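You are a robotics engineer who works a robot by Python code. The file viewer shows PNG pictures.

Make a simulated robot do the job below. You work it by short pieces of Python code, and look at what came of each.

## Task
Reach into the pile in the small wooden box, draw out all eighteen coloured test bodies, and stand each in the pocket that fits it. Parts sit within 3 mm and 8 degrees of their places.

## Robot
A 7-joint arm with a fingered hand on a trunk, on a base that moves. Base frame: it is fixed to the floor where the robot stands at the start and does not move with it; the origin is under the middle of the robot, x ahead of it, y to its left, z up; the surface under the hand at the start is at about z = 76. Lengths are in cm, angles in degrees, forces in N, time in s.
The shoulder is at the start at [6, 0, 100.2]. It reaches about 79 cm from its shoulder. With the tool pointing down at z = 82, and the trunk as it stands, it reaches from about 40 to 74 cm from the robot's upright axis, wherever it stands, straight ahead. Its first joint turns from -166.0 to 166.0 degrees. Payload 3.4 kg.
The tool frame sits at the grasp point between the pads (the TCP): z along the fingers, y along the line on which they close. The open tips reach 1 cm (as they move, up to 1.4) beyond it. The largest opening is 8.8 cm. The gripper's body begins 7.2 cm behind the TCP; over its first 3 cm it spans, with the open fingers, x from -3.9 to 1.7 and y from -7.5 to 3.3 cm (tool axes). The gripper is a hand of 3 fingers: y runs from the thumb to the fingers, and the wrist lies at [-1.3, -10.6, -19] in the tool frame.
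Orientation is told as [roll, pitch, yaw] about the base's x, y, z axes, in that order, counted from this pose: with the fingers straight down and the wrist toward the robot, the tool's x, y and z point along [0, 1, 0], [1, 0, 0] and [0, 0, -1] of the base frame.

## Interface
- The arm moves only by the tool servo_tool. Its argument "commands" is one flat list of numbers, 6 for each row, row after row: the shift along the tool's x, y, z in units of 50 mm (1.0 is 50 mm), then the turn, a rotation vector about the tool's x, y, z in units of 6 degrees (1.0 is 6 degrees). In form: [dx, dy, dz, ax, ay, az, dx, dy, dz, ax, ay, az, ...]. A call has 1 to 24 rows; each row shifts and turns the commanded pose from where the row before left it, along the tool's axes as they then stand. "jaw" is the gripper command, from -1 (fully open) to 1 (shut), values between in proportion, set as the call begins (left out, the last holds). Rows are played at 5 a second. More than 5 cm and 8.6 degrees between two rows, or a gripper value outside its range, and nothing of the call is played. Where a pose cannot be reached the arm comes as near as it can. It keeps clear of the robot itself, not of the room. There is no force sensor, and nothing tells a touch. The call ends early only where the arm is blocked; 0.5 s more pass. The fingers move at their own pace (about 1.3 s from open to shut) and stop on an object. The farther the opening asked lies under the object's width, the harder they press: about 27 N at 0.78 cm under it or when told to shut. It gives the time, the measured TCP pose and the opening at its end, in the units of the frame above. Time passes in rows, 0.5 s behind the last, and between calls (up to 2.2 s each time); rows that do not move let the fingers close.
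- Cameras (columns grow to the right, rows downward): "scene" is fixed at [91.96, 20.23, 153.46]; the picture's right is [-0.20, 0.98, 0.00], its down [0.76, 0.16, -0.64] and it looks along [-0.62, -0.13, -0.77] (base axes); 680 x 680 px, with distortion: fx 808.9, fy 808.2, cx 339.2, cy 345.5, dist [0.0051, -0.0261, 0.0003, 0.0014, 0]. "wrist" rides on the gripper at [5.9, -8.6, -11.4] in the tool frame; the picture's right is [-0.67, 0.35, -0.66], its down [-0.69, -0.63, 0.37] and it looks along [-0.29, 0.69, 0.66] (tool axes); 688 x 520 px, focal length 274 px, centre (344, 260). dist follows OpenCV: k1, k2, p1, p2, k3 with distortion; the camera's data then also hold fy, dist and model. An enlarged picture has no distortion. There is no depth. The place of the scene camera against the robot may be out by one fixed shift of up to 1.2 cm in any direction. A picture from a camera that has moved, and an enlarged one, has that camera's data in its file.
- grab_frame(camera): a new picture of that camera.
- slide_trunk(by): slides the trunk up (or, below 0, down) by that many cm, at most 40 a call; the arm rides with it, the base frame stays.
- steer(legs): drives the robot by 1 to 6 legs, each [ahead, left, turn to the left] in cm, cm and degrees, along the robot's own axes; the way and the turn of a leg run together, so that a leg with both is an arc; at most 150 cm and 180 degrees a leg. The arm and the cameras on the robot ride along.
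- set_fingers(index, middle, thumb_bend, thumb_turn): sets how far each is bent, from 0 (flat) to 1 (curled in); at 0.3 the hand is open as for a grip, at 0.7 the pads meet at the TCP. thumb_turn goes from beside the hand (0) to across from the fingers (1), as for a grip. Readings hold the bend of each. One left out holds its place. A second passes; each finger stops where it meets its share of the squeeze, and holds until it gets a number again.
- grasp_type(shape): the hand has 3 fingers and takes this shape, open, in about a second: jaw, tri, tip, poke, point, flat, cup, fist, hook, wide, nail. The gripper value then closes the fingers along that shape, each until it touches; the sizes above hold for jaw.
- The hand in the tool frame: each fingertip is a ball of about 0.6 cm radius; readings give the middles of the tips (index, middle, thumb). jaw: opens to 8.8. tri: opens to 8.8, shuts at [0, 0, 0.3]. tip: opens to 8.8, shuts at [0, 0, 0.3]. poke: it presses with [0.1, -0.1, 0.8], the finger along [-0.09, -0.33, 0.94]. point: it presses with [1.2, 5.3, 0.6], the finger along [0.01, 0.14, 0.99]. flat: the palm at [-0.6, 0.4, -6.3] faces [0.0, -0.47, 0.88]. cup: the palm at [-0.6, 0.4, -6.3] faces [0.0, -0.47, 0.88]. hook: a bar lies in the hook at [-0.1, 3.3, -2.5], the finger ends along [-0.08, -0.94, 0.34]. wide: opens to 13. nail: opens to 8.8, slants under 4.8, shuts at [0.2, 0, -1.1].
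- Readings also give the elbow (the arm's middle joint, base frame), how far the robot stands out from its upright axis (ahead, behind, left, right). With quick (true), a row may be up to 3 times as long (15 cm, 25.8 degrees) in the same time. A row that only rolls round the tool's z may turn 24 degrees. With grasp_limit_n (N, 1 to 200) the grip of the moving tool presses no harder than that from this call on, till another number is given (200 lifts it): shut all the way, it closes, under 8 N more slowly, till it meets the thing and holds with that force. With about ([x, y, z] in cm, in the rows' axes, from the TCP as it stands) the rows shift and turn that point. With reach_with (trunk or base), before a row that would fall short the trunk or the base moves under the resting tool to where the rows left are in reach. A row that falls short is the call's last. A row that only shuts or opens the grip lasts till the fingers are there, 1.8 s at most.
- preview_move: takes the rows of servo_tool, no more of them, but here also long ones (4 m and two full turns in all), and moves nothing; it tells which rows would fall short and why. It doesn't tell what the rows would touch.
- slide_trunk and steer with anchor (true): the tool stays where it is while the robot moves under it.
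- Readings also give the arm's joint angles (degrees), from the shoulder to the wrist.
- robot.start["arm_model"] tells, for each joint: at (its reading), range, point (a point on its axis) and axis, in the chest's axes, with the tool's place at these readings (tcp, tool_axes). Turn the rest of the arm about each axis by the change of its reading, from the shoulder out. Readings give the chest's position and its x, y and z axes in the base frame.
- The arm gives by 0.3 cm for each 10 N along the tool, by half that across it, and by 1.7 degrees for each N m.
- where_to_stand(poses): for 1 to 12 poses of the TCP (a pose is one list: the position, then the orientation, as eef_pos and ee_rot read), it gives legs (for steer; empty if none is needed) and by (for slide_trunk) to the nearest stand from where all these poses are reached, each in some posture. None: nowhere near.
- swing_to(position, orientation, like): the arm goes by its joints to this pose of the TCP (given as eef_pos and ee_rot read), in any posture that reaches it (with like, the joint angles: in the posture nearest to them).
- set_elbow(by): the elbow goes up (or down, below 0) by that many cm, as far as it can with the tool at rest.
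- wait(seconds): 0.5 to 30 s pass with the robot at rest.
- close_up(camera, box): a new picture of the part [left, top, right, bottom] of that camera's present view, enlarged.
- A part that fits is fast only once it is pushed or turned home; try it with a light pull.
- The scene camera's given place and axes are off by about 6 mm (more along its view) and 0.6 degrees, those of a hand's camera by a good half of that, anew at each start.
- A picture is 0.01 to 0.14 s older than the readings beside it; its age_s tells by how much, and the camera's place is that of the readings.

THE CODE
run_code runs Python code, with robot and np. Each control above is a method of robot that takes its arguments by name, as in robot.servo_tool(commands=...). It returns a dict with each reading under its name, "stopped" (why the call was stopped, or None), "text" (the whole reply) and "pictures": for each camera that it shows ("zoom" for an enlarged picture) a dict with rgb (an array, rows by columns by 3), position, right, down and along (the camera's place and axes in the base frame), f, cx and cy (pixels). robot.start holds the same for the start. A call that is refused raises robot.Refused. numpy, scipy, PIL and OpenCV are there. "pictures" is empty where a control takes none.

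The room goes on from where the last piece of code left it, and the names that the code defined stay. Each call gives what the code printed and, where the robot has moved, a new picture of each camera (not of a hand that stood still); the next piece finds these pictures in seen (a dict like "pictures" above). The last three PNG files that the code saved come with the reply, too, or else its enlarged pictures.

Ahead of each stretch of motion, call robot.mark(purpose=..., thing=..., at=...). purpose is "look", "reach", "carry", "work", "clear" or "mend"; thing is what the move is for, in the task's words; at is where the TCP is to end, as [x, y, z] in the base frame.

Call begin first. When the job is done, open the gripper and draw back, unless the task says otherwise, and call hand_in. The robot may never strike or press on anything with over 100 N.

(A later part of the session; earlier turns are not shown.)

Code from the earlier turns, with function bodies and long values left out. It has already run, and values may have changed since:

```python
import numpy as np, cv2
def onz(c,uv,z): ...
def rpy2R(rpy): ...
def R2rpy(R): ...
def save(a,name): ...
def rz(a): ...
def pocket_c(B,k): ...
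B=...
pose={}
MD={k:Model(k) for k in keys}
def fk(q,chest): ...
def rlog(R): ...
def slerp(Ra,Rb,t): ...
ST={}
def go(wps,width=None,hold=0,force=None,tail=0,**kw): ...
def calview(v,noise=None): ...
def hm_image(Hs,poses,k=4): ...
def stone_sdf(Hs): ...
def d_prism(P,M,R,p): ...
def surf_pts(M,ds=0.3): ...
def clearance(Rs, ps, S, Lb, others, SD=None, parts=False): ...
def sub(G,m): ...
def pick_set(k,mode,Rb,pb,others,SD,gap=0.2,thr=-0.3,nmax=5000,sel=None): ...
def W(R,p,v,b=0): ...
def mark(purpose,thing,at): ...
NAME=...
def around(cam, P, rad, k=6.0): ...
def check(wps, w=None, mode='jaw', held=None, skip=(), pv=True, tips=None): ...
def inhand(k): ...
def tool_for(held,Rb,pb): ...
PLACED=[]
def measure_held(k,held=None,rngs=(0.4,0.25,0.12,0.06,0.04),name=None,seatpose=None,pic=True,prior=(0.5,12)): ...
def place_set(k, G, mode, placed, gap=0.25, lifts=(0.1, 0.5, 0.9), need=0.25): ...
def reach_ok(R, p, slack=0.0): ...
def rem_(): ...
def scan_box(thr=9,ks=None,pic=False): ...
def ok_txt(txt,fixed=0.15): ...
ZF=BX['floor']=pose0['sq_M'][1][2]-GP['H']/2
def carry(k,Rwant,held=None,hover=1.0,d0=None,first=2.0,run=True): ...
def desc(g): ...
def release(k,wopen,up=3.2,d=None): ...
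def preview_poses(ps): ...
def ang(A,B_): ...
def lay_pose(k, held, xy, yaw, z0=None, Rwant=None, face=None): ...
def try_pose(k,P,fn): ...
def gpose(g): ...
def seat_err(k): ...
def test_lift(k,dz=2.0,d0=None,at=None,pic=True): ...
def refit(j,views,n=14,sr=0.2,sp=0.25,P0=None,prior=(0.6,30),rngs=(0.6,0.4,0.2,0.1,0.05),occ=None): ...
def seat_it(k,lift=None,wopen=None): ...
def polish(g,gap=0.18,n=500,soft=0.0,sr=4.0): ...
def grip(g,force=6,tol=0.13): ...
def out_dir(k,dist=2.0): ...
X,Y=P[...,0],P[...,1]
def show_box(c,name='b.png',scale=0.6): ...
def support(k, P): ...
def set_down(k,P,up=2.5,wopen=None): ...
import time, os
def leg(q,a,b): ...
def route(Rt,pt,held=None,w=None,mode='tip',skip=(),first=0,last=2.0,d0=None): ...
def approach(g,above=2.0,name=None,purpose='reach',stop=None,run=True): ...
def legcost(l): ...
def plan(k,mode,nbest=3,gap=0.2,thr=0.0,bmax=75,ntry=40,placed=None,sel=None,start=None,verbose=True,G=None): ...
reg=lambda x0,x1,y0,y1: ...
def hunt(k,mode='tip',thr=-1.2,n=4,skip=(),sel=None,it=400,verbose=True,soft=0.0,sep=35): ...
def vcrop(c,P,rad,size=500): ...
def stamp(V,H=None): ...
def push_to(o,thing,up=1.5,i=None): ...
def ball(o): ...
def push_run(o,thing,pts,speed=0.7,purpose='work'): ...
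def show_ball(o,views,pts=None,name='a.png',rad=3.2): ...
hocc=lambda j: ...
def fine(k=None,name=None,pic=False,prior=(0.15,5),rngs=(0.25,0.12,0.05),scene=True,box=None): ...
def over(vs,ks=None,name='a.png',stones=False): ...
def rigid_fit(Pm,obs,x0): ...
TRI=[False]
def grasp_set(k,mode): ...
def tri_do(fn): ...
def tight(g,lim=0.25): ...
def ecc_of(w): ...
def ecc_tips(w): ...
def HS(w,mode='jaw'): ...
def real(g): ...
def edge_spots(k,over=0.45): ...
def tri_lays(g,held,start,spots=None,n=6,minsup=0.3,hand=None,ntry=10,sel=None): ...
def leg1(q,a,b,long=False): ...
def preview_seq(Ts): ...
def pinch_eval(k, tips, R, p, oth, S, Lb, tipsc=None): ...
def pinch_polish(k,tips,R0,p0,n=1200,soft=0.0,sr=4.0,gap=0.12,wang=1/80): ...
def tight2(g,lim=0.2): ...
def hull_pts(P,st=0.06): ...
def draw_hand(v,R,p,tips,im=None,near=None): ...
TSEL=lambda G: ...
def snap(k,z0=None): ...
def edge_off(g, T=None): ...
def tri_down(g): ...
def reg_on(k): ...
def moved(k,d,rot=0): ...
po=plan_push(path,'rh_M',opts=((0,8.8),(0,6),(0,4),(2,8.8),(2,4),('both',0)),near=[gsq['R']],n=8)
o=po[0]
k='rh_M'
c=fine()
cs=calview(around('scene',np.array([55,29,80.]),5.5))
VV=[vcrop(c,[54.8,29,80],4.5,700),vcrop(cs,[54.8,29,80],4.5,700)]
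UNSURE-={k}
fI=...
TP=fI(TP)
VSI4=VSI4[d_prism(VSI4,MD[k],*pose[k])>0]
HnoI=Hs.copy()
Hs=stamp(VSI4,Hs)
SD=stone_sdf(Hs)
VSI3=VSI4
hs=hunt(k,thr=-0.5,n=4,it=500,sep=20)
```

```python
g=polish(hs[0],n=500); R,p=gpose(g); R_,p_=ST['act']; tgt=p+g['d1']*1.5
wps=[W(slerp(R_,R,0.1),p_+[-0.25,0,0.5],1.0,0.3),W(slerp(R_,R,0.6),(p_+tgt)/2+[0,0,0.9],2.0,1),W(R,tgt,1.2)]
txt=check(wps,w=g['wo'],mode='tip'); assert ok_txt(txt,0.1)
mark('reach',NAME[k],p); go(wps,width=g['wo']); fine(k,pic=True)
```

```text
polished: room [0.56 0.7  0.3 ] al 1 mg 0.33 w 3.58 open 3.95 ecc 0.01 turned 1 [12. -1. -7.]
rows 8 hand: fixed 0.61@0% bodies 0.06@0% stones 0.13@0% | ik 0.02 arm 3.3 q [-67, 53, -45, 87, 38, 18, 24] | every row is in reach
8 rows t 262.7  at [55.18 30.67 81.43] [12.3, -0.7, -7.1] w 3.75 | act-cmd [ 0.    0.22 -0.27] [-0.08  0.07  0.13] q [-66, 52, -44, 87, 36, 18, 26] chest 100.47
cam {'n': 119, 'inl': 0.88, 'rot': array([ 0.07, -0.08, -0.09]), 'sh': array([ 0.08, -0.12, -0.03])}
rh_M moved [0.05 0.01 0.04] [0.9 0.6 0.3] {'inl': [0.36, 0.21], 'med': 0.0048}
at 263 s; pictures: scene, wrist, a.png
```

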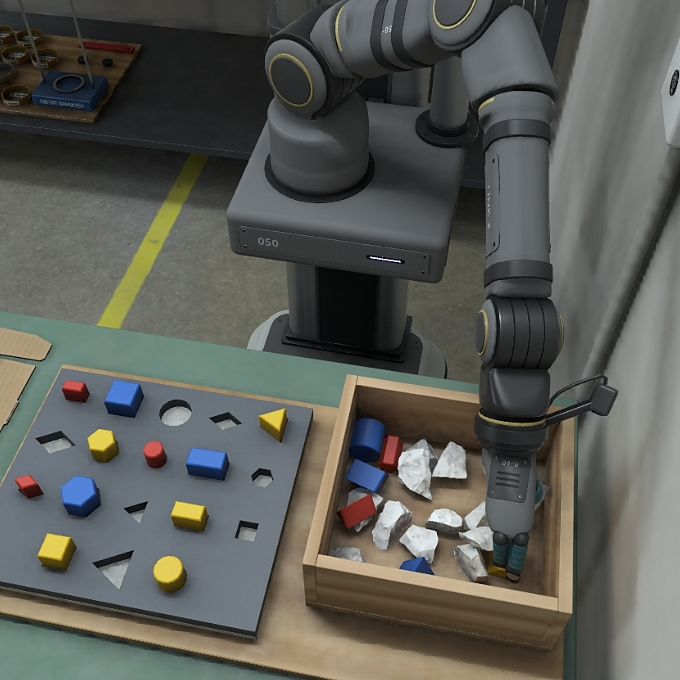

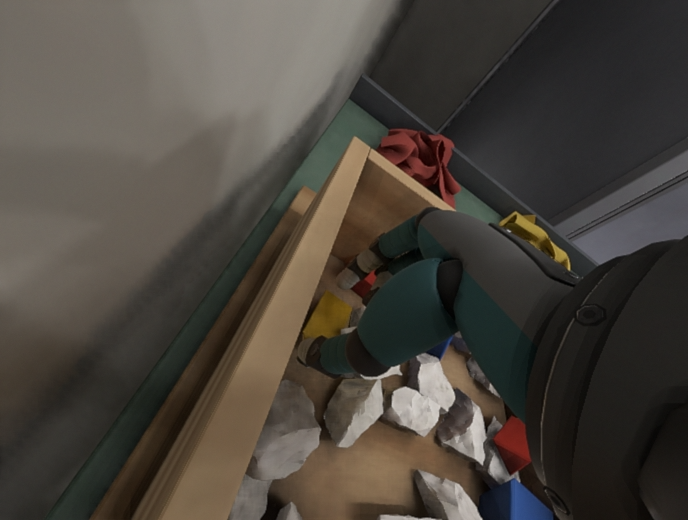

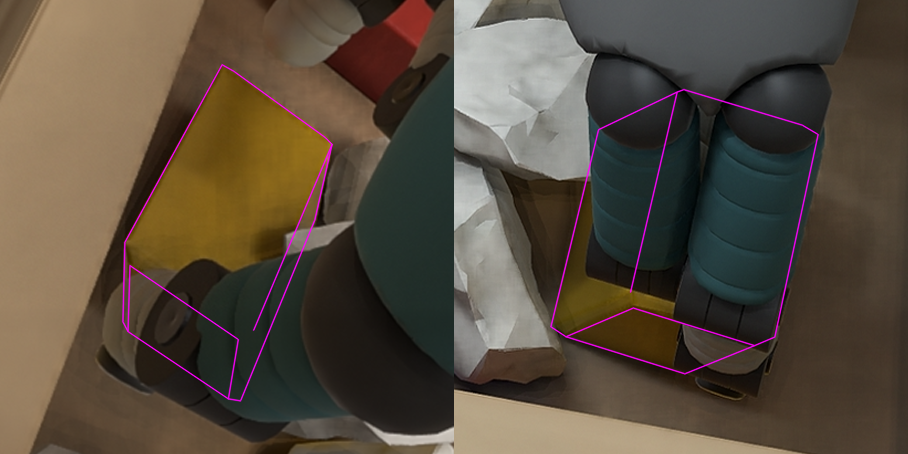

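```python
print(ST['r']['elbow'])
grip(g,force=8)
fine(k,prior=(0.3,10)); d0=out_dir(k)
held=test_lift(k,2.2,d0=d0,at=[45,-6,80.5])
```

```text
[17.05, 19.22, 114.06]
room [0.73 0.65 0.31]
3 rows t 263.7  at [55.2  30.58 80.03] [13.1, -0.1, -7.2] w 3.75 | act-cmd [ 0.01  0.2  -0.25] [-0.02 -0.05 -0.16] q [-64, 53, -41, 87, 37, 16, 25] chest 100.47
cam {'n': 10, 'inl': 1.0, 'rot': array([-0.01, -0.01, -0.01]), 'sh': array([ 0.01, -0.08,  0.03])}
rh_M moved [ 0.01 -0.    0.03] [0.7 3.3 0.6] {'inl': [0.37, 0.3], 'med': 0.0068}
reached (tool axes) [ 0.02 -0.11 -0.03]
1 rows t 265.0  at [55.2  30.58 80.02] [13.1, -0.1, -7.2] w 3.07 | act-cmd [ 0.01  0.19 -0.26] [-0.02 -0.03 -0.16] q [-64, 53, -41, 87, 37, 16, 25] chest 100.47
planned 3.58 [[-0.02, 2.17, 0.28], [-0.67, -0.3, -4.51], [0.0, -2.28, 0.18]]
cam {'n': 18, 'inl': 0.78, 'rot': array([ 0.01, -0.01,  0.  ]), 'sh': array([ 0.01, -0.  ,  0.01])}
rh_M moved [-0.09  0.07  0.07] [ 0.9  5.6 -0.2] {'inl': [0.21, 0.28], 'med': 0.0042}
draw out along [0.13 0.22 0.97] [ 0.25  2.64 -1.01] [0.25 1.17 0.74]
cam {'n': 18, 'inl': 0.72, 'rot': array([ 0.01, -0.01,  0.  ]), 'sh': array([ 0.01, -0.01,  0.01])}
rh_M moved [-0.   -0.    0.01] [ 0.1  0.4 -0. ] {'inl': [0.22, 0.27], 'med': 0.0043}
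3 rows t 266.1  at [55.46 31.17 82.19] [13.1, -0.1, -7.2] w 3.03 | act-cmd [-0.01  0.29 -0.22] [ 0.02 -0.05 -0.04] q [-66, 52, -44, 86, 36, 20, 27] chest 100.47
[[0.04, 2.02, 0.29], [-0.69, -0.19, -5.01], [0.0, -2.28, 0.18]]
cam {'n': 130, 'inl': 0.89, 'rot': array([ 0.07, -0.06, -0.09]), 'sh': array([-0.03, -0.1 , -0.15])}
rh_M moved [-0.14 -0.02 -0.19] [-0.6 -9.5 -0.4] {'inl': [0.48, 0.24], 'med': 0.0025}
slip [ 0.05 -0.11  0.05] [-9.3  0.6 -1.8]
at 266 s; pictures: scene, wrist, a.png
```

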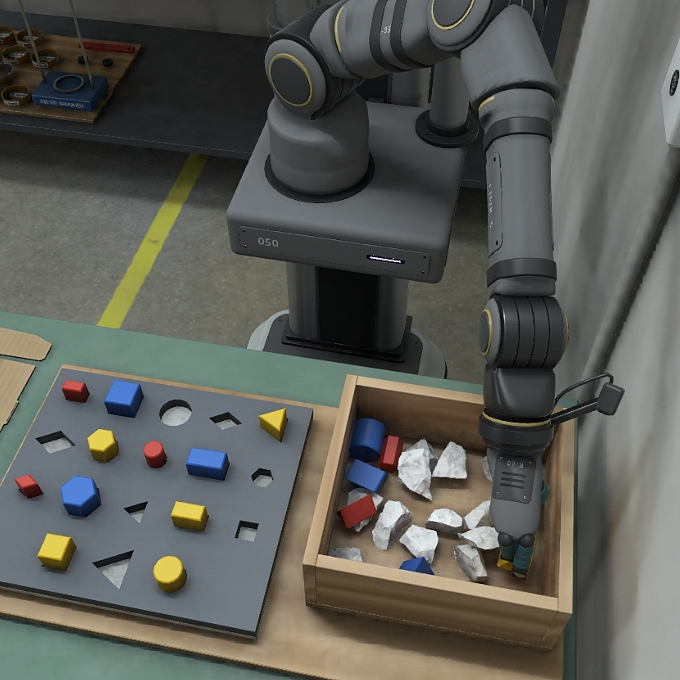

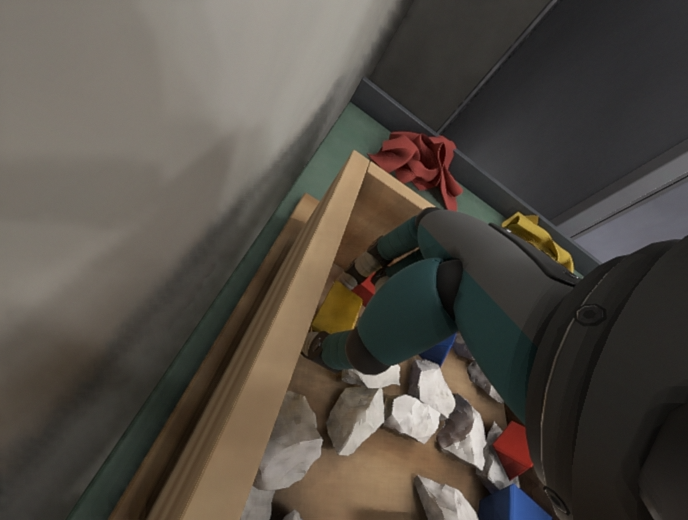

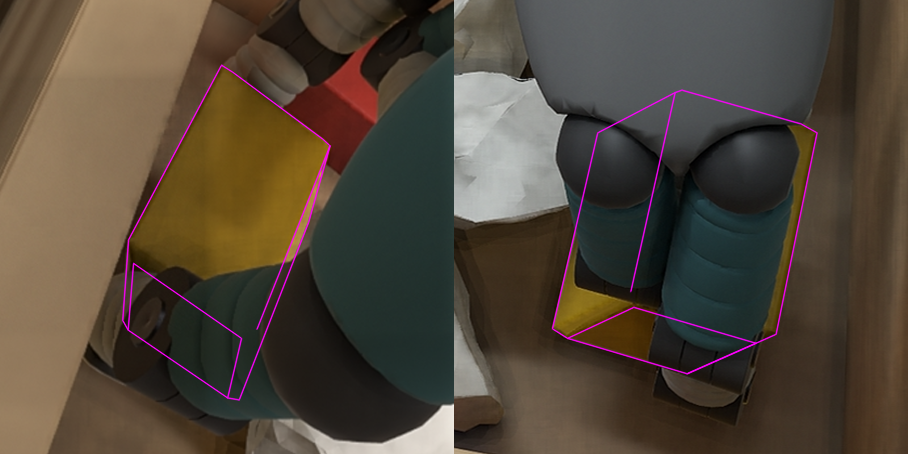

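```python
open('/workdir/runs/start0/lib60.py','w').write('''
def lays_for(k,held,start,spots,n=6,minsup=0.3,hand=None,ntry=10,sel=None,rolls=(-50,0,50),bmax=60):
    out=[]; placed={j:pose[j] for j in PLACED}; S,Lb=hand or HS(4.3,'tip'); tri=MD[k].shape=='tri'
    sel=sel or ((lambda G:(np.abs(G['tau'])<1)&(G['mg']>0.6)) if tri else (lambda G:(G['al']<13)&(G['ml']>0.25)&(G['mg']>0.4)))
    for xy,yaw in spots:
        seen_=[]
        for ywant in (yaw,yaw-180,yaw+180):
          for roll in rolls:
            if not -125<ywant<185: continue
            P=lay_pose(k,held,np.array(xy,float),yaw,Rwant=rpy2R([roll,0,ywant])); T=tool_for(held,*P)
            if any(ang(T[0],a)<5 for a in seen_): continue
            seen_.append(T[0])
            if support(k,P)<minsup or not reach_ok(T[0][None],T[1][None])[0]: continue
            Pk=surf_pts(MD[k],0.5)@P[0].T+P[1]
            if min(d_prism(Pk,MD[j],*placed[j]).min() for j in placed)<0.5 or clearance(T[0][None],T[1][None],S,Lb,placed,None)[0]<0.12: continue
            l=leg(start[0],start[1],T)
            if l[1]>0.15 or l[2]<0.5: continue
            TRI[0]=tri
            try: o=try_pose(k,P,lambda:plan(k,'tip',nbest=1,gap=0.22,thr=0.12,start=(l[0],T),verbose=False,ntry=ntry,bmax=bmax,sel=sel))
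            finally: TRI[0]=False
            if o: out.append((o[0]['cost']+legcost(l)+np.linalg.norm(np.array(xy)-pocket_c(B,k)[:2])/60,P,T,o[0],xy,yaw,l[0]))
    out.sort(key=lambda o:o[0])
    for o in out[:n]: print(np.round(o[4],1),'lay',R2rpy(o[2][0]).round(),'sup %.1f total %.2f'%(support(k,o[1]),o[0]),end=' '); desc(o[3]); print('     ',o[6].round(),o[3]['q1'].round(),o[3]['q2'].round())
    return out
def bxy(a,b): return tuple((B['o']+rz(B['yaw'])@[a,b,0])[:2])
def carry_to_lay(k,held,o,first=0,d0=None):
    P,T=o[1],o[2]; wps=route(T[0],T[1]+[0,0,0.7],held,first=first,last=1.5,d0=d0); assert ok_txt(check(wps,held=held),0.0)
    mark('carry',NAME[k],T[1]); r=go(wps); print(r['fingertips'])
    if r['width']<0.5: raise RuntimeError('the grip is empty')
    measure_held(k,held); print('off',(pose[k][1]-P[1]).round(2),np.degrees(rlog(pose[k][0]@P[0].T)).round(1)); return P
''')
exec(open('/workdir/runs/start0/lib60.py').read()); t0=time.time()
spots=[(bxy(a,14.1),B['yaw']) for a in (0,6,9.5)]+[(bxy(-11.9,b),B['yaw']+90) for b in (-1,2.5,5.5)]+[((45.3,-4.9),0),((48.1,-7.6),90),((47.2,-5.6),135),((43.3,-5.6),45),((54.5,4),90),((61,-7.5),90),((48.3,4),90),((63,4),60)]
lays=lays_for(k,held,(ST['q'],ST['act']),spots,n=8,rolls=(0,)); print(time.time()-t0)
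```

```text
[42.7 -2.3] lay [11. -1. 91.] sup 0.6 total 1.36 rh_M tip cost 0.52 cl 0.48 al 10 cv 0 mg 0.60/0.44 beta -40 h 0.75 w 1.91 lift 0.1 pick [ 50 -20   1] place [-40   0 143]
      [   6.   39.  -15.   98.   42.   75. -128.] [  27.   43.  -13.  126.  102.   80. -119.] [  64.   62.   57.   93.   -3.   73. -170.]
[42.7 -5.3] lay [11. -1. 91.] sup 0.6 total 1.37 rh_M tip cost 0.49 cl 0.48 al 10 cv 0 mg 0.90/0.44 beta -40 h 1.05 w 1.91 lift 0.1 pick [ 50 -20   1] place [-40   0 143]
      [   9.   41.  -16.   94.   41.   78. -130.] [  29.   45.  -14.  122.   98.   82. -116.] [  64.   63.   57.   93.   -4.   72. -170.]
[42.8 -8.8] lay [11. -1. 91.] sup 0.6 total 2.10 rh_M tip cost 1.16 cl 0.23 al 1 cv 0 mg 0.60/0.44 beta -50 h 0.75 w 1.89 lift 0.1 pick [ 40 -26   1] place [-50   0 149]
      [  12.   43.  -17.   90.   40.   82. -133.] [  33.   43.  -15.  123.  101.   80. -126.] [  71.   79.   70.   89.  -17.   79. -170.]
[48.1 -7.6] lay [11. -1. 90.] sup 0.6 total 2.53 rh_M tip cost 1.65 cl 0.23 al 10 cv 0 mg 0.90/0.44 beta -50 h 1.05 w 1.91 lift 0.1 pick [ 40 -20   0] place [-50   0 143]
      [  13.   51.  -13.   74.   40.   85. -124.] [  30.   42.  -10.  116.  102.   69. -115.] [  74.   76.   67.   94.  -14.   73. -170.]
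[45.3 -4.9] lay [ 11.  -1. 180.] sup 0.6 total 2.66 rh_M tip cost 1.32 cl 0.35 al 10 cv 0 mg 1.25/0.44 beta 35 h 1.40 w 1.91 lift 0.5 pick [-55 -20  90] place [  35    0 -142]
      [-37.  77. -72.  74.  44. 104. 151.] [ -9.  59. -47. 125. 116. 110. 150.] [-74.  94. -84.  98.  46.  79. 137.]
[47.2 -5.6] lay [ 11.  -1. 135.] sup 0.5 total 3.18 rh_M tip cost 1.72 cl 0.33 al 10 cv 0 mg 1.65/0.44 beta -45 h 1.80 w 1.91 lift 0.5 pick [ 45 -20  45] place [-45   0 143]
      [   8.   58.   -5.   62.   16.   98. -146.] [ 26.  64. -10.  73.  68.  96. -99.] [  69.   71.   62.   93.  -10.   72. -170.]
9.882877111434937
at 266 s; pictures: none, as the robot has not moved
```

```python
t0=time.time()
spots=[(bxy(a,b),B['yaw']+y) for a in (-3,0,3,6,9.5) for b in (12.5,13.4) for y in (0,-30,30)]+[((45.3,-5.0),-30),((45.3,-10.0),0),((47.3,-6),150),((45.5,0.5),0),((45.3,-4.3),30),((43.5,-4.5),60),((61,-7.5),0),((62,-8.5),30)]
lays=lays_for(k,held,(ST['q'],ST['act']),spots,n=8,rolls=(0,),bmax=65); print(time.time()-t0)
```

```text
[45.3 -5. ] lay [ 11.  -1. 150.] sup 0.6 total 2.71 rh_M tip cost 1.34 cl 0.41 al 10 cv 0 mg 0.90/0.44 beta -45 h 1.05 w 1.91 lift 0.1 pick [ 45 -20  60] place [-45   0 143]
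      [   7.   53.   -1.   69.    6.   96. -155.] [ 47.  75.  33.  60.  24.  93. -84.] [  69.   70.   63.   93.   -9.   72. -170.]
[51.5  5.7] lay [11. -1. 31.] sup 0.6 total 5.83 rh_M tip cost 5.04 cl 0.14 al 10 cv 0 mg 1.65/0.29 beta -40 h 1.80 w 1.91 lift 0.5 pick [ 50 -20 -59] place [-40   0 143]
      [ -4.  31. -10. 110.  75.  35. -93.] [-104.  109.  -68.  133.  162.   18.    3.] [ 70.  75.  69.  93. 160. -74.  21.]
4.395550012588501
at 266 s; pictures: none, as the robot has not moved
```

```python
def place_table(k,hs=(0.75,1.05),tri=False,q0=None,T0=None):
    G=tri_do(lambda:grasp_set(k,'tip')) if tri else grasp_set(k,'tip')
    G=sub(G,(G['up']>0)&(G['al']<3)&(G['ml']>0.45)&(np.abs(G['beta'])<=70)&(np.abs(G['beta'])>=25)&(G['h']>hs[0]-0.01)&(G['h']<hs[1]+0.01)&(G['off']<0.5))
    R,p,lift=place_set(k,G,'tip',{i:pose[i] for i in PLACED}); T={}
    for i,j in zip(*np.where(lift<2)):
        y=int(np.round(R2rpy(R[i,j])[2])); b=int(round(G['beta'][i])); key=(y,b)
        if key not in T or lift[i,j]<T[key][0]: T[key]=(lift[i,j],R[i,j],p[i,j])
    q0=np.array([14,55,30,90,0,50,-50.]) if q0 is None else q0; R0_,p0_,_,_=fk(q0,ST['chest'])
    for y in sorted({a for a,b in T}):
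        s=''
        for b in sorted(b for a,b in T if a==y):
            if b%10 in(0,2,3,7,8):
                l=leg(q0,(R0_,p0_),T[y,b][1:]); s+=' %d:%s'%(b,'%.1f/%d'%(T[y,b][0],l[3]) if l[1]<0.15 and l[2]>0.5 else 'x')
        print('yaw',y,s)
place_table(k)
P=lay_pose(k,held,np.array(bxy(3,13.4)),B['yaw'],Rwant=rpy2R([0,0,0])); T=tool_for(held,*P); print(R2rpy(T[0]).round(),support(k,P),clearance(T[0][None],T[1][None],*HS(4.3,'tip'),{j:pose[j] for j in PLACED},None,parts=True),leg(ST['q'],ST['act'],T))
G=try_pose(k,P,lambda:pick_set(k,'tip',*P,{j:pose[j] for j in PLACED},SD,gap=0.22,thr=0.0,sel=lambda G:(G['al']<13)&(G['ml']>0.25)&(np.abs(G['beta'])<66)))
ok=reach_ok(G['R'],G['p']); seen_=set()
for i in np.argsort(-G['cl']):
    key=(round(G['beta'][i]/10),round(R2rpy(G['R'][i])[2]/30))
    if ok[i] and key not in seen_: seen_.add(key); print(G['cl'][i].round(2),G['beta'][i].round(),G['h'][i],R2rpy(G['R'][i]).round())
```

```text
yaw -147  30:0.1/5 40:0.5/3
yaw -31  -30:0.9/28 30:0.1/2 40:0.1/2 50:0.1/2 60:0.1/2 70:0.1/4
yaw 33  -60:x -50:x -40:0.1/2 -30:0.1/5 30:0.1/40 40:0.1/46 50:0.1/49 60:0.5/42
yaw 149  -50:0.1/2 -40:0.1/6 -30:0.1/12
[11. -1.  1.] 0.5662450645275374 [[0.66 9.   9.  ]] (array([ -5.96,  34.19,  -4.65, 103.73,  69.81,  10.65, -59.87]), np.float64(0.023999950640153266), np.float64(4.0), np.float64(43.265585591976006), np.float64(90.76996684194236), np.float64(8.093710013642486), np.float64(10.6538086261381))
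at 266 s; pictures: none, as the robot has not moved
```

```python
spots=[(bxy(a,b),B['yaw']+90+y) for a in (-11.9,-12.1) for b in (0.5,2.5,5.5) for y in (0,)]
lays=lays_for(k,held,(ST['q'],ST['act']),spots,n=6,rolls=(0,),minsup=0.25,sel=lambda G:(G['al']<13)&(G['ml']>0.25)&(G['mg']>0.4)&(G['beta']>-33)&(G['beta']<60))
o=lays[0]; preview_seq([o[2],(o[3]['R'],o[3]['p']),(o[3]['Rp'],o[3]['pp'])])
```

```text
[42.5 -2.3] lay [11. -1. 91.] sup 0.6 total 0.85 rh_M tip cost 0.01 cl 0.41 al 1 cv 0 mg 0.90/0.44 beta -30 h 1.05 w 1.89 lift 0.1 pick [ 60 -26   1] place [-30   0 149]
      [   5.   38.  -15.   98.   42.   75. -128.] [  32.   53.   -9.  119.   98.   91. -119.] [  50.   55.   44.   87.    1.   78. -170.]
[42.5 -5.3] lay [11. -1. 91.] sup 0.6 total 0.86 rh_M tip cost -0.02 cl 0.41 al 1 cv 0 mg 0.90/0.44 beta -30 h 1.05 w 1.89 lift 0.1 pick [ 60 -26   1] place [-30   0 149]
      [   8.   40.  -16.   95.   41.   78. -131.] [  34.   54.  -11.  114.   95.   92. -116.] [  50.   55.   44.   87.    1.   78. -170.]
[42.5 -7.3] lay [11. -1. 91.] sup 0.6 total 1.21 rh_M tip cost 0.29 cl 0.37 al 1 cv 0 mg 0.60/0.44 beta -30 h 0.75 w 1.89 lift 0.1 pick [  60   26 -179] place [-30   0  33]
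      [  11.   42.  -17.   93.   40.   80. -132.] [ -31.   50.  -20.   94.  -23.   75. -121.] [  9.  14.   9. 142.   4. -22. -49.]
[42.7 -2.3] lay [11. -1. 91.] sup 0.6 total 1.28 rh_M tip cost 0.44 cl 0.47 al 10 cv 0 mg 0.90/0.44 beta -30 h 1.05 w 1.91 lift 0.1 pick [ 60 -20   1] place [-30   0 143]
      [   6.   39.  -15.   98.   42.   75. -128.] [  29.   50.  -11.  119.   98.   87. -113.] [  50.   52.   41.   91.    6.   74. -170.]
[42.7 -5.3] lay [11. -1. 91.] sup 0.6 total 1.28 rh_M tip cost 0.40 cl 0.47 al 10 cv 0 mg 0.60/0.44 beta -30 h 0.75 w 1.91 lift 0.1 pick [ 60 -20   1] place [-30   0 143]
      [   9.   41.  -16.   94.   41.   78. -130.] [  32.   52.  -13.  114.   94.   89. -110.] [  50.   52.   41.   91.    6.   74. -170.]
[42.7 -7.3] lay [11. -1. 91.] sup 0.6 total 1.80 rh_M tip cost 0.89 cl 0.17 al 1 cv 0 mg 0.90/0.44 beta -30 h 1.05 w 1.89 lift 0.1 pick [ 60 -26   1] place [-30   0 149]
      [  11.   42.  -17.   92.   40.   80. -132.] [  36.   56.  -11.  110.   94.   93. -113.] [  50.   55.   44.   87.    1.   78. -170.]
14 chain: every row is in reach
at 266 s; pictures: scene, wrist
```

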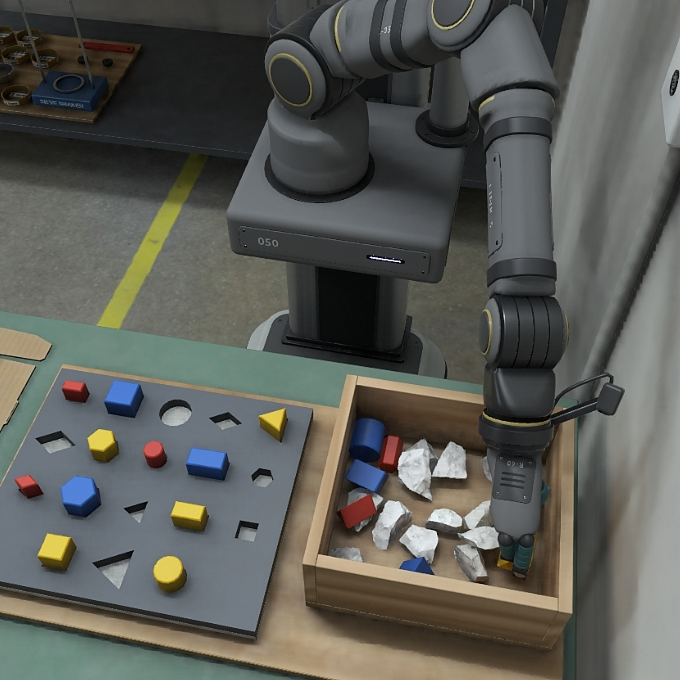

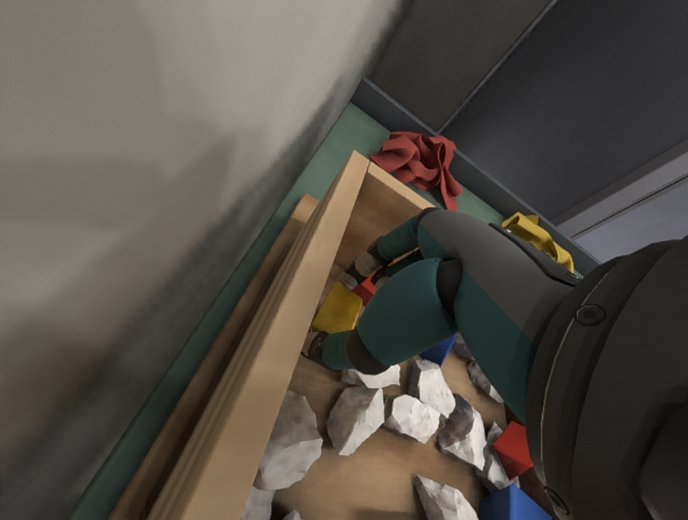

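```python
o=lays[1]; P=carry_to_lay(k,held,o)
```

```text
path height 91 room 0.50
rows 16 hand: fixed 0.24@0% bodies 2.32@0% stones 1.66@0% | body (after 4 cm): [0.74 3.64 2.98] | ik 0.02 arm 3.9 q [11, 39, -14, 95, 39, 79, -129] | every row is in reach
16 rows t 269.9  at [41.85 -5.31 81.85] [11.6, -0.3, 90.6] w 3.03 | act-cmd [-0.08  0.04 -0.12] [-0.2   0.11 -0.05] q [9, 39, -15, 95, 40, 79, -129] chest 100.3
[[0.04, 2.02, 0.29], [-0.69, -0.19, -5.01], [0.0, -2.28, 0.18]]
cam {'n': 131, 'inl': 0.91, 'rot': array([-0.12,  0.18, -0.  ]), 'sh': array([-0.04,  0.13, -0.  ])} body {'inl': [0.51, 0.59], 'med': 0.0042}
off [-0.09 -0.04  0.84] [-0.3  2.7 -0. ]
at 270 s; pictures: scene, wrist, a.png
```

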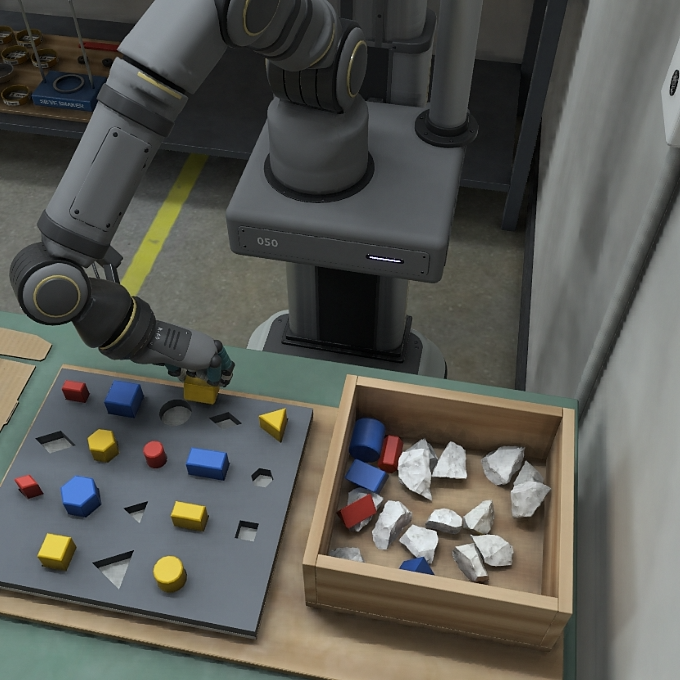

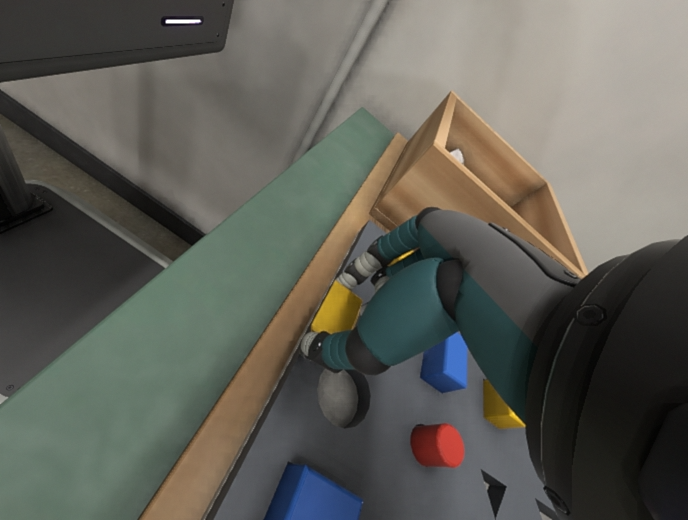

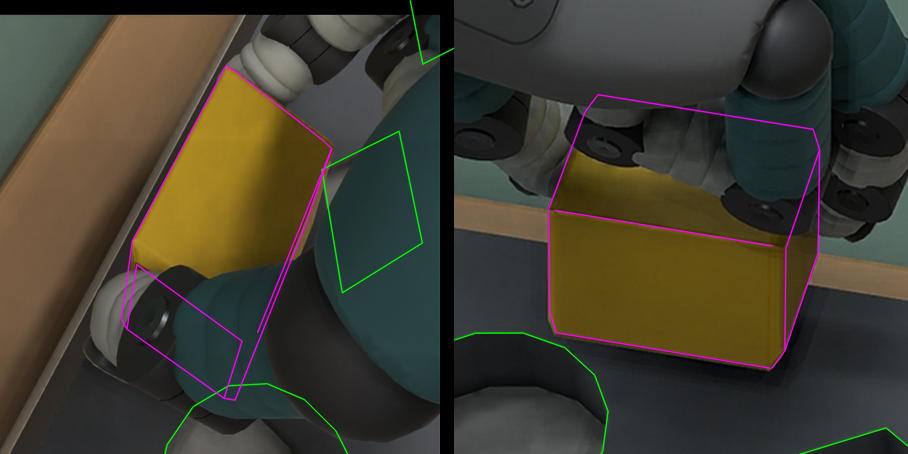

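```python
set_down(k,P,up=2.3,wopen=4.3)
fine(k); snap(k)
gs=plan(k,'tip',gap=0.22,thr=0.12,nbest=3,ntry=20,bmax=60,sel=lambda G:(G['al']<13)&(G['ml']>0.25)&(G['mg']>0.55)&(G['beta']>-33))
g=gs[0]; approach(g); fine(k,pic=True); snap(k)
```

```text
2 rows t 270.7  at [41.84 -5.17 81.01] [8.7, -0.7, 90.7] w 3.03 | act-cmd [-0.13  0.16 -0.07] [-0.08  0.17 -0.12] q [10, 39, -14, 97, 41, 76, -132] chest 100.3
rows 2 hand: fixed 0.78@0% bodies 2.71@0% stones 9.00@0% | ik 0.01 arm 4.0 q [10, 36, -15, 97, 40, 79, -131]
4 rows t 272.9  at [41.98 -5.2  83.23] [8.7, -0.6, 90.7] w 4.27 | act-cmd [ 0.01  0.12 -0.15] [-0.03  0.08 -0.02] q [10, 36, -15, 97, 40, 78, -131] chest 100.3
cam {'n': 103, 'inl': 0.98, 'rot': array([-0.1 ,  0.04, -0.03]), 'sh': array([-0.08,  0.05, -0.02])}
rh_M moved [0.08 0.06 0.02] [ 0.1 -0.  -0. ] {'inl': [0.49, 0.73], 'med': 0.003}
snap [ 0.    0.   -0.02] 0.2
rh_M tip cost 0.24 cl 0.33 al 1 cv 0 mg 0.60/0.44 beta -30 h 0.75 w 1.89 lift 0.1 pick [ 60 -26   1] place [-30   0 149]
      [  36.   55.  -10.  113.   94.   91. -115.] [  50.   55.   44.   87.    1.   78. -170.]
rh_M tip cost 0.95 cl 0.46 al 10 cv 0 mg 0.60/0.59 beta -30 h 0.75 w 1.91 lift 0.5 pick [ 60 -20   1] place [-30   0 -37]
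      [  34.   53.  -11.  114.   94.   89. -110.] [-17.  31.   0. 113. 118. -55. -90.]
rh_M tip cost 1.89 cl 0.20 al 4 cv 0 mg 1.65/0.38 beta -30 h 1.80 w 1.89 lift 0.9 pick [  60   28 -179] place [-30   0  31]
      [ -30.   49.  -18.   95.  -24.   75. -117.] [ -3.  16.  -3. 141.   4. -24. -45.]
low path 0.5 room 0.82
rows 14 hand: fixed 2.45@98% bodies 0.58@98% stones 9.00@0% | ik 0.02 arm 3.9 q [38, 50, -9, 116, 92, 91, -114] | every row is in reach
14 rows t 277.0  at [41.58 -6.27 82.29] [59.9, -26.1, 0.6] w 2.12 | act-cmd [-0.11  0.4  -0.13] [-0.17 -0.05 -0.02] q [38, 51, -8, 116, 92, 91, -115] chest 100.29
cam {'n': 160, 'inl': 0.96, 'rot': array([ 0.03, -0.04, -0.2 ]), 'sh': array([ 0.05, -0.14, -0.2 ])}
rh_M moved [-0.02 -0.01 -0.01] [ 0.2 -0.4 -0.2] {'inl': [0.26, 0.59], 'med': 0.0031}
snap [0.   0.   0.01] 0.4
at 277 s; pictures: scene, wrist, a.png
```

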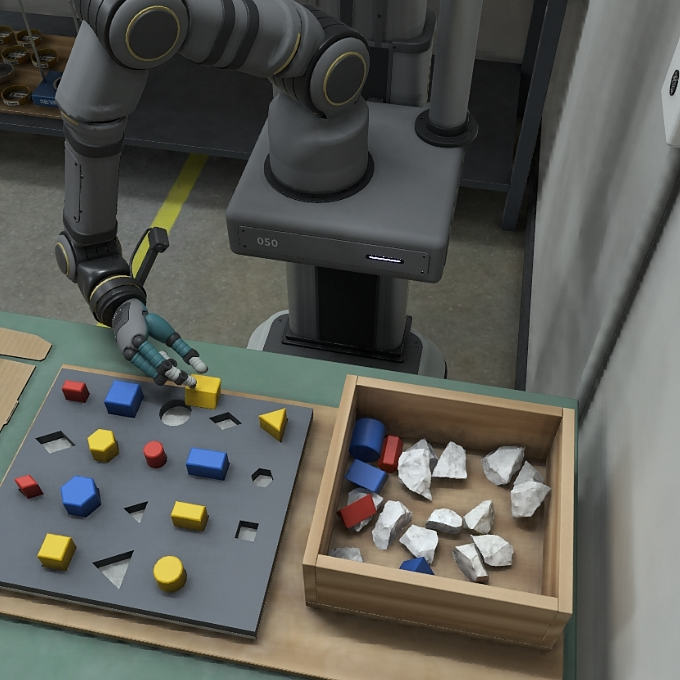

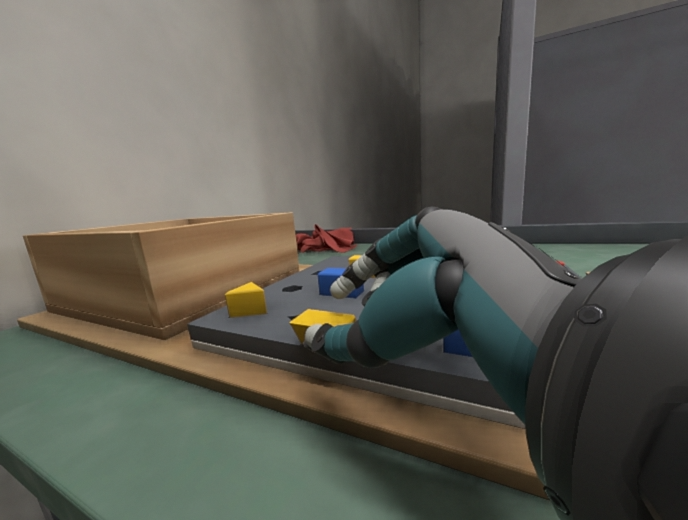

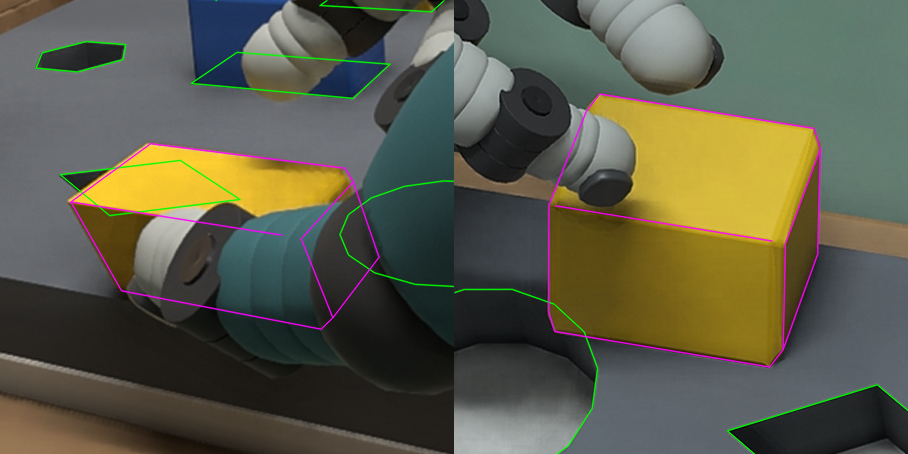

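```python
print(ST['r']['fingertips'])
grip(g,force=7)
fine(k,prior=(0.3,10))
wps=carry(k,g['Rp'],run=False,first=1.5)
held=carry(k,g['Rp'],first=1.5)
```

```text
[[0.04, 1.65, 0.44], [-0.71, -0.47, -4.01], [-0.02, -1.82, 0.31]]
room [0.35 1.01 9.  ]
3 rows t 278.0  at [42.46 -6.45 80.51] [60.1, -26.1, 0.8] w 2.12 | act-cmd [-0.07  0.31 -0.28] [-0.18 -0.34  0.16] q [38, 54, -8, 113, 93, 90, -115] chest 100.29
cam {'n': 198, 'inl': 0.96, 'rot': array([ 0.06,  0.13, -0.21]), 'sh': array([ 0.03, -0.07, -0.  ])}
rh_M moved [0.01 0.01 0.01] [ 0.  -0.3  0.4] {'inl': [0.42, 0.67], 'med': 0.0027}
reached (tool axes) [ 0.02  0.02 -0.04]
1 rows t 279.1  at [42.46 -6.46 80.49] [60.0, -26.1, 0.8] w 1.41 | act-cmd [-0.06  0.3  -0.29] [-0.22 -0.33  0.1 ] q [38, 54, -8, 113, 93, 90, -116] chest 100.29
planned 1.89 [[-0.05, 1.24, 0.27], [-0.73, -0.27, -4.35], [0.01, -1.56, 0.32]]
cam {'n': 208, 'inl': 0.95, 'rot': array([ 0.04,  0.14, -0.22]), 'sh': array([ 0.06, -0.08, -0.03])}
rh_M moved [-0.09 -0.05  0.02] [-0.3 -0.7  0. ] {'inl': [0.5, 0.68], 'med': 0.0034}
low path 0.5 room 0.57
rows 20 hand: fixed 0.13@0% bodies 1.00@0% stones 9.00@0% | body (after 4 cm): [1.02 2.23 9.  ] | ik 0.02 arm 3.9 q [49, 50, 43, 87, 5, 81, -170] | every row is in reach
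low path 0.5 room 0.57
rows 20 hand: fixed 0.13@0% bodies 1.00@0% stones 9.00@0% | body (after 4 cm): [1.02 2.23 9.  ] | ik 0.02 arm 3.9 q [49, 50, 43, 87, 5, 81, -170] | every row is in reach
20 rows t 283.6  at [45.2  -1.83 83.49] [-29.7, -0.6, 147.9] w 1.41 | act-cmd [ 0.12  0.38 -0.2 ] [-0.08  0.17 -0.03] q [45, 49, 37, 87, 9, 81, -173] chest 100.58
[[-0.05, 1.24, 0.27], [-0.64, -0.13, -4.9], [0.01, -1.56, 0.32]]
cam {'n': 196, 'inl': 0.93, 'rot': array([-0.04, -0.01, -0.02]), 'sh': array([-0.11, -0.07,  0.01])} body {'inl': [0.69, 0.68], 'med': 0.0028}
off seat [array([0.01, 0.08, 2.46]), array([ 0.06,  0.04, -0.54])]
at 284 s; pictures: scene, wrist, a.png
```

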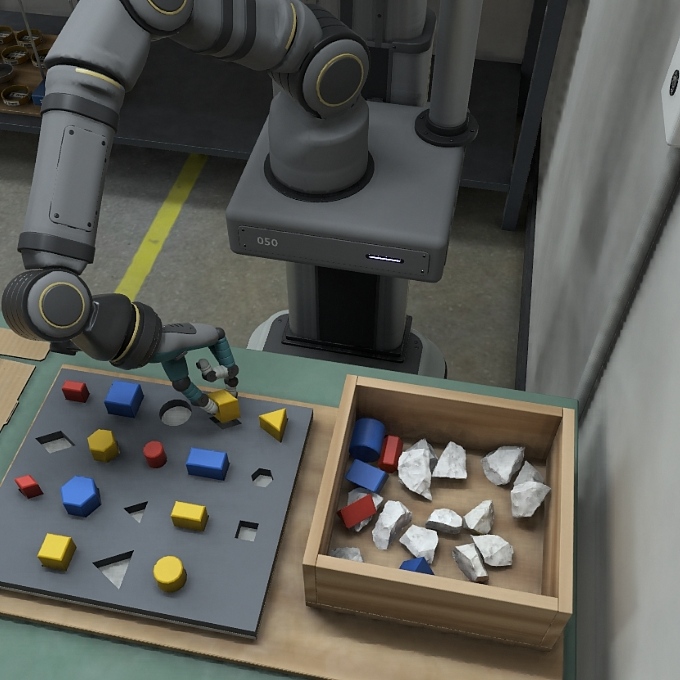

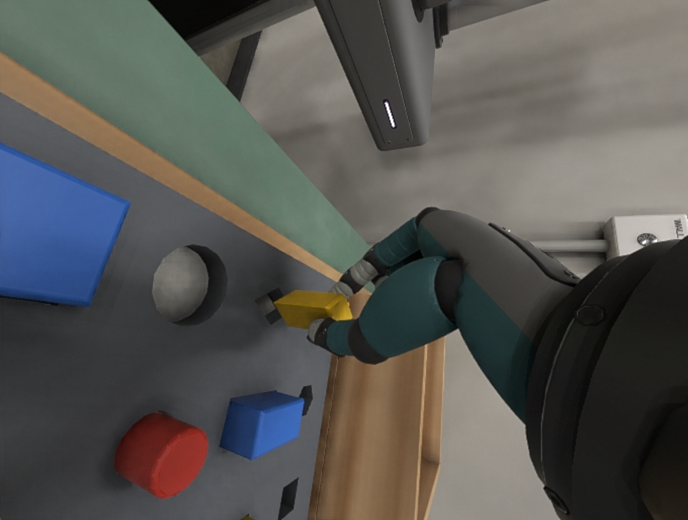

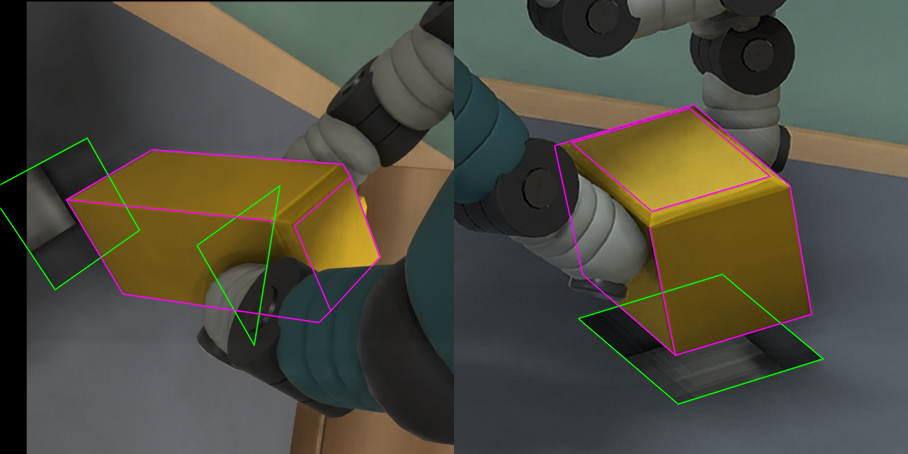

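```python
Rs,ps,e_,w_=seat_err(k); T=tool_for(inhand(k),Rs,ps+[0,0,0.1]); t=preview_poses([T]); print(t)
assert 'every row' in t
seat_it(k)
c=scan_box(pic=False); show_box(c,'b.png',0.7)
```

```text
every row is in reach
lift 0.1 room 0.89
error before [0.01 0.08 2.46] [ 0.1  0.  -0.5]
4 rows t 284.9  at [45.3  -1.91 81.1 ] [-29.8, -0.6, 148.3] w 1.41 | act-cmd [ 0.23  0.38 -0.22] [-0.1   0.01 -0.14] q [46, 52, 38, 87, 7, 79, -173] chest 100.39
cam {'n': 166, 'inl': 0.92, 'rot': array([0.05, 0.14, 0.05]), 'sh': array([-0.18, -0.09,  0.01])} body {'inl': [0.37, 0.39], 'med': 0.002}
left [ 0.03 -0.02  0.09] [ 0.3  0.2 -0.1]
IN 12
moved: [('sq_S', 'hidden?')]
at 285 s; pictures: scene, wrist, b.png
```

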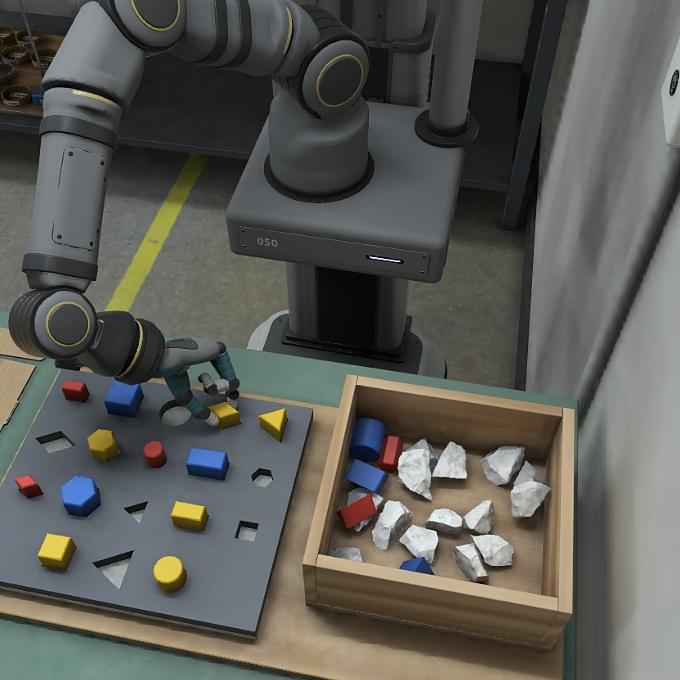

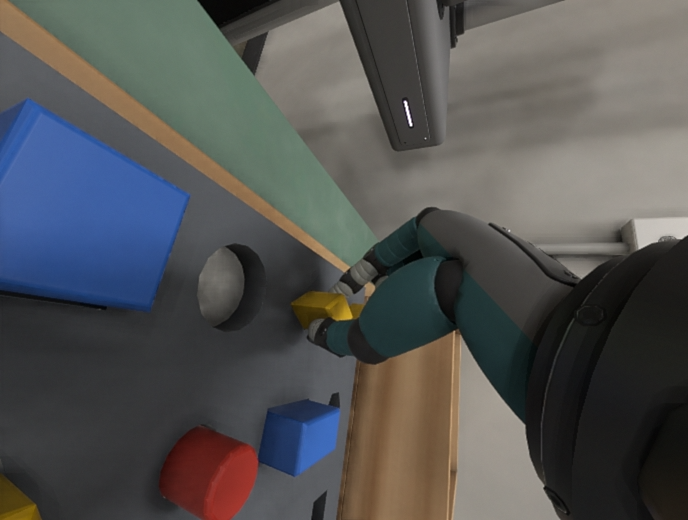

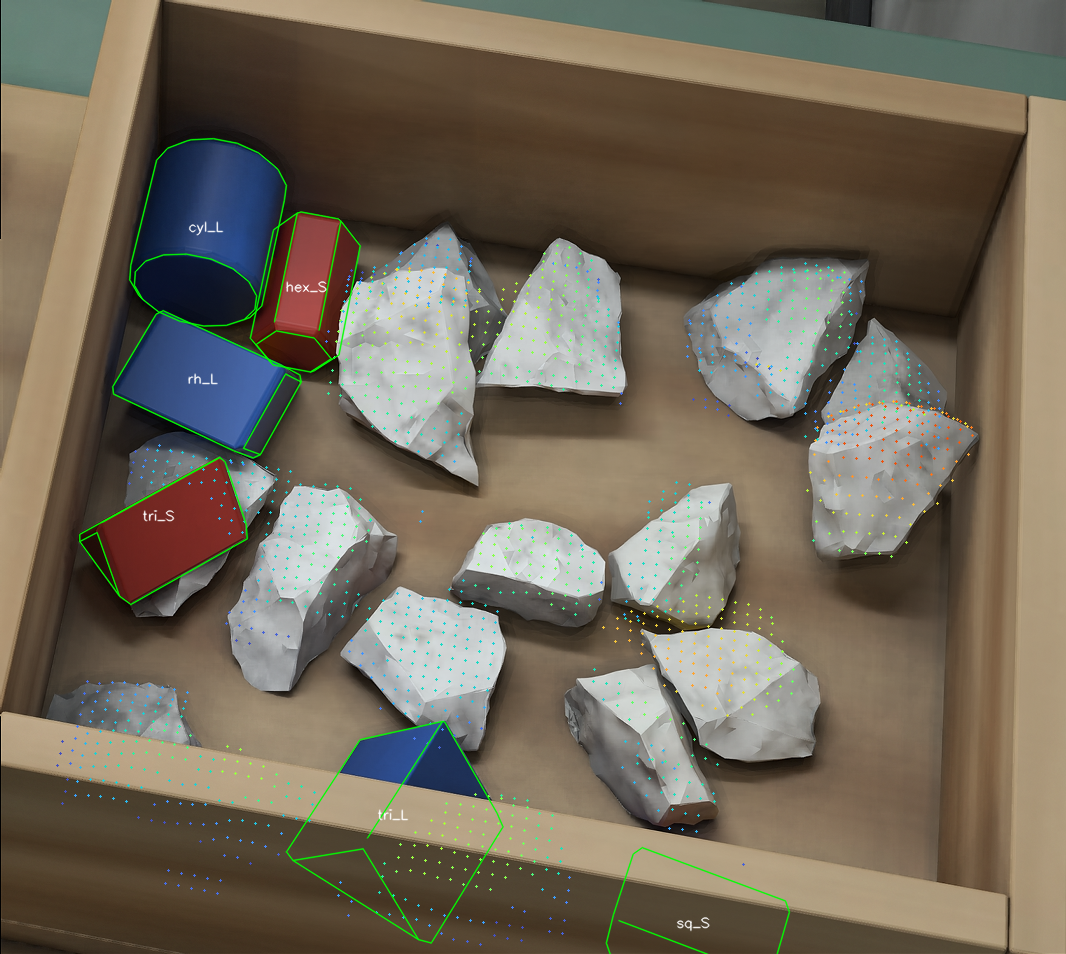

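```python
open('/workdir/runs/start0/lib61.py','w').write('''
def blob(c,poly,zmid,ztop,scale=1.0):
    # a rounded lump from an outline in one view
    P=np.array([onz(c,np.array(u,float)/scale,zmid) for u in poly]); m=P.mean(0); top=m+(P-m)*0.6; top[:,2]=ztop; low=P.copy(); low[:,2]=ZF
    return hull_pts(np.vstack([P,top,low]))
''')
exec(open('/workdir/runs/start0/lib61.py').read())
c=ST['boxview']
Hs=np.where(reg(49.3,58.6,24.9,31)&~((X<51.3)&(Y>28.8)),ZF,Hs).astype(np.float32); Hs=np.where(reg(54,58.6,23.5,25),ZF,Hs).astype(np.float32)
Hs=stamp(blob(c,[(643,632),(755,630),(820,680),(815,755),(755,763),(700,745),(670,690)],79.4,80.3,0.7),Hs)
Hs=stamp(blob(c,[(610,555),(700,485),(732,487),(740,560),(720,625),(680,630),(612,598)],79.6,80.7,0.7),Hs)
Hs=stamp(blob(c,[(566,690),(660,668),(700,740),(716,815),(660,826),(570,740)],79.4,80.3,0.7),Hs); SD=stone_sdf(Hs)
save(hm_image(Hs,{j:pose[j] for j in rem_()},3),'c.png')
k='sq_S'; hs=hunt(k,thr=-0.5,n=3,it=600,sep=15); g=hs[0]
l=leg(ST['q'],ST['act'],(g['R'],g['p'])); print(l[0].round(),np.round(l[1:],1))
held=(k,g['Rt'].T,-g['Rt'].T@g['ot'])
spots=[(xy,y) for xy in ((54.6,4),(61,4),(64,4),(60.8,-7.5),(48.3,-7.5)) for y in (0,30,60,90,120)]
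lays=lays_for(k,held,(l[0],(g['R'],g['p'])),spots,n=6,rolls=(-20,))
```

```text
sq_S pc -1.97 [ 0.38  1.89 -0.08] al 2 mg 0.35 beta 999 [-29.  -1.  79.] [59.9 28.2 79.9]
sq_S pc -1.82 [ 0.39  1.92 -0.1 ] al 3 mg 0.38 beta 999 [-25.  -0.  78.] [60.  28.2 79.8]
[  -8.   52.   22.   82.   38.    8. -109.] [ 0.   3.9  2.  96.9 69.5  8.2]
[60.8 -7.5] lay [-28.  -0.  90.] sup 0.9 total 0.28 sq_S tip cost -0.23 cl 0.49 al 0 cv 0 mg 0.90/0.47 beta 40 h 1.05 w 1.84 lift 0.1 pick [-50   0   0] place [40  0  1]
      [  32.   53.   17.   74.   41.   53. -147.] [  14.   53.   31.   91.   71.  -60. -117.] [  65.   79.   71.   99.  124.  -20. -156.]
[60.8 -7.5] lay [-28.  -0.  60.] sup 0.9 total 0.57 sq_S tip cost 0.07 cl 0.44 al 0 cv 0 mg 1.25/0.77 beta -40 h 1.40 w 1.84 lift 0.1 pick [ 50   0 -30] place [-40   0  91]
      [  32.   43.   19.   94.   59.   23. -141.] [ 38.  48.  17. 101. 115.  29. -90.] [  45.   49.   43.  104.   51.   23. -170.]
[61  4] lay [-28.  -0.  60.] sup 0.9 total 0.66 sq_S tip cost 0.13 cl 0.44 al 0 cv 0 mg 1.25/0.77 beta -40 h 1.40 w 1.84 lift 0.1 pick [ 50   0 -30] place [-40   0  91]
      [  23.   41.   27.   99.   61.    8. -136.] [  22.   44.   17.  109.  148.   29. -111.] [  45.   49.   43.  104.   51.   23. -170.]
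[61  4] lay [-28.  -0.  -0.] sup 0.9 total 0.76 sq_S tip cost 0.15 cl 0.50 al 1 cv 0 mg 0.60/0.62 beta -60 h 0.75 w 1.84 lift 0.1 pick [ 30   0 -90] place [-60   0  91]
      [-56.  65. -60.  88.  33.  22.  -6.] [-67.  89. -83.  89.  56.  48.  94.] [-33.  56. -49. 114. 133.  79. 153.]
[64  4] lay [-28.  -0.  -0.] sup 0.9 total 0.80 sq_S tip cost 0.17 cl 0.50 al 1 cv 0 mg 0.60/0.62 beta -60 h 0.75 w 1.84 lift 0.1 pick [ 30   0 -90] place [-60   0  91]
      [-50.  68. -60.  78.  32.  26.  -4.] [-61.  90. -83.  79.  53.  49.  97.] [-33.  56. -49. 114. 132.  79. 153.]
[61  4] lay [-28.  -0. 120.] sup 0.9 total 0.83 sq_S tip cost 0.37 cl 0.44 al 0 cv 0 mg 1.25/0.77 beta -40 h 1.40 w 1.84 lift 0.1 pick [50  0 30] place [-40   0  91]
      [  20.   63.   20.   56.   29.   71. -151.] [ 19.  79.   9.  36.  52.  76. -48.] [  45.   49.   42.  104.   51.   23. -170.]
at 285 s; pictures: c.png
```

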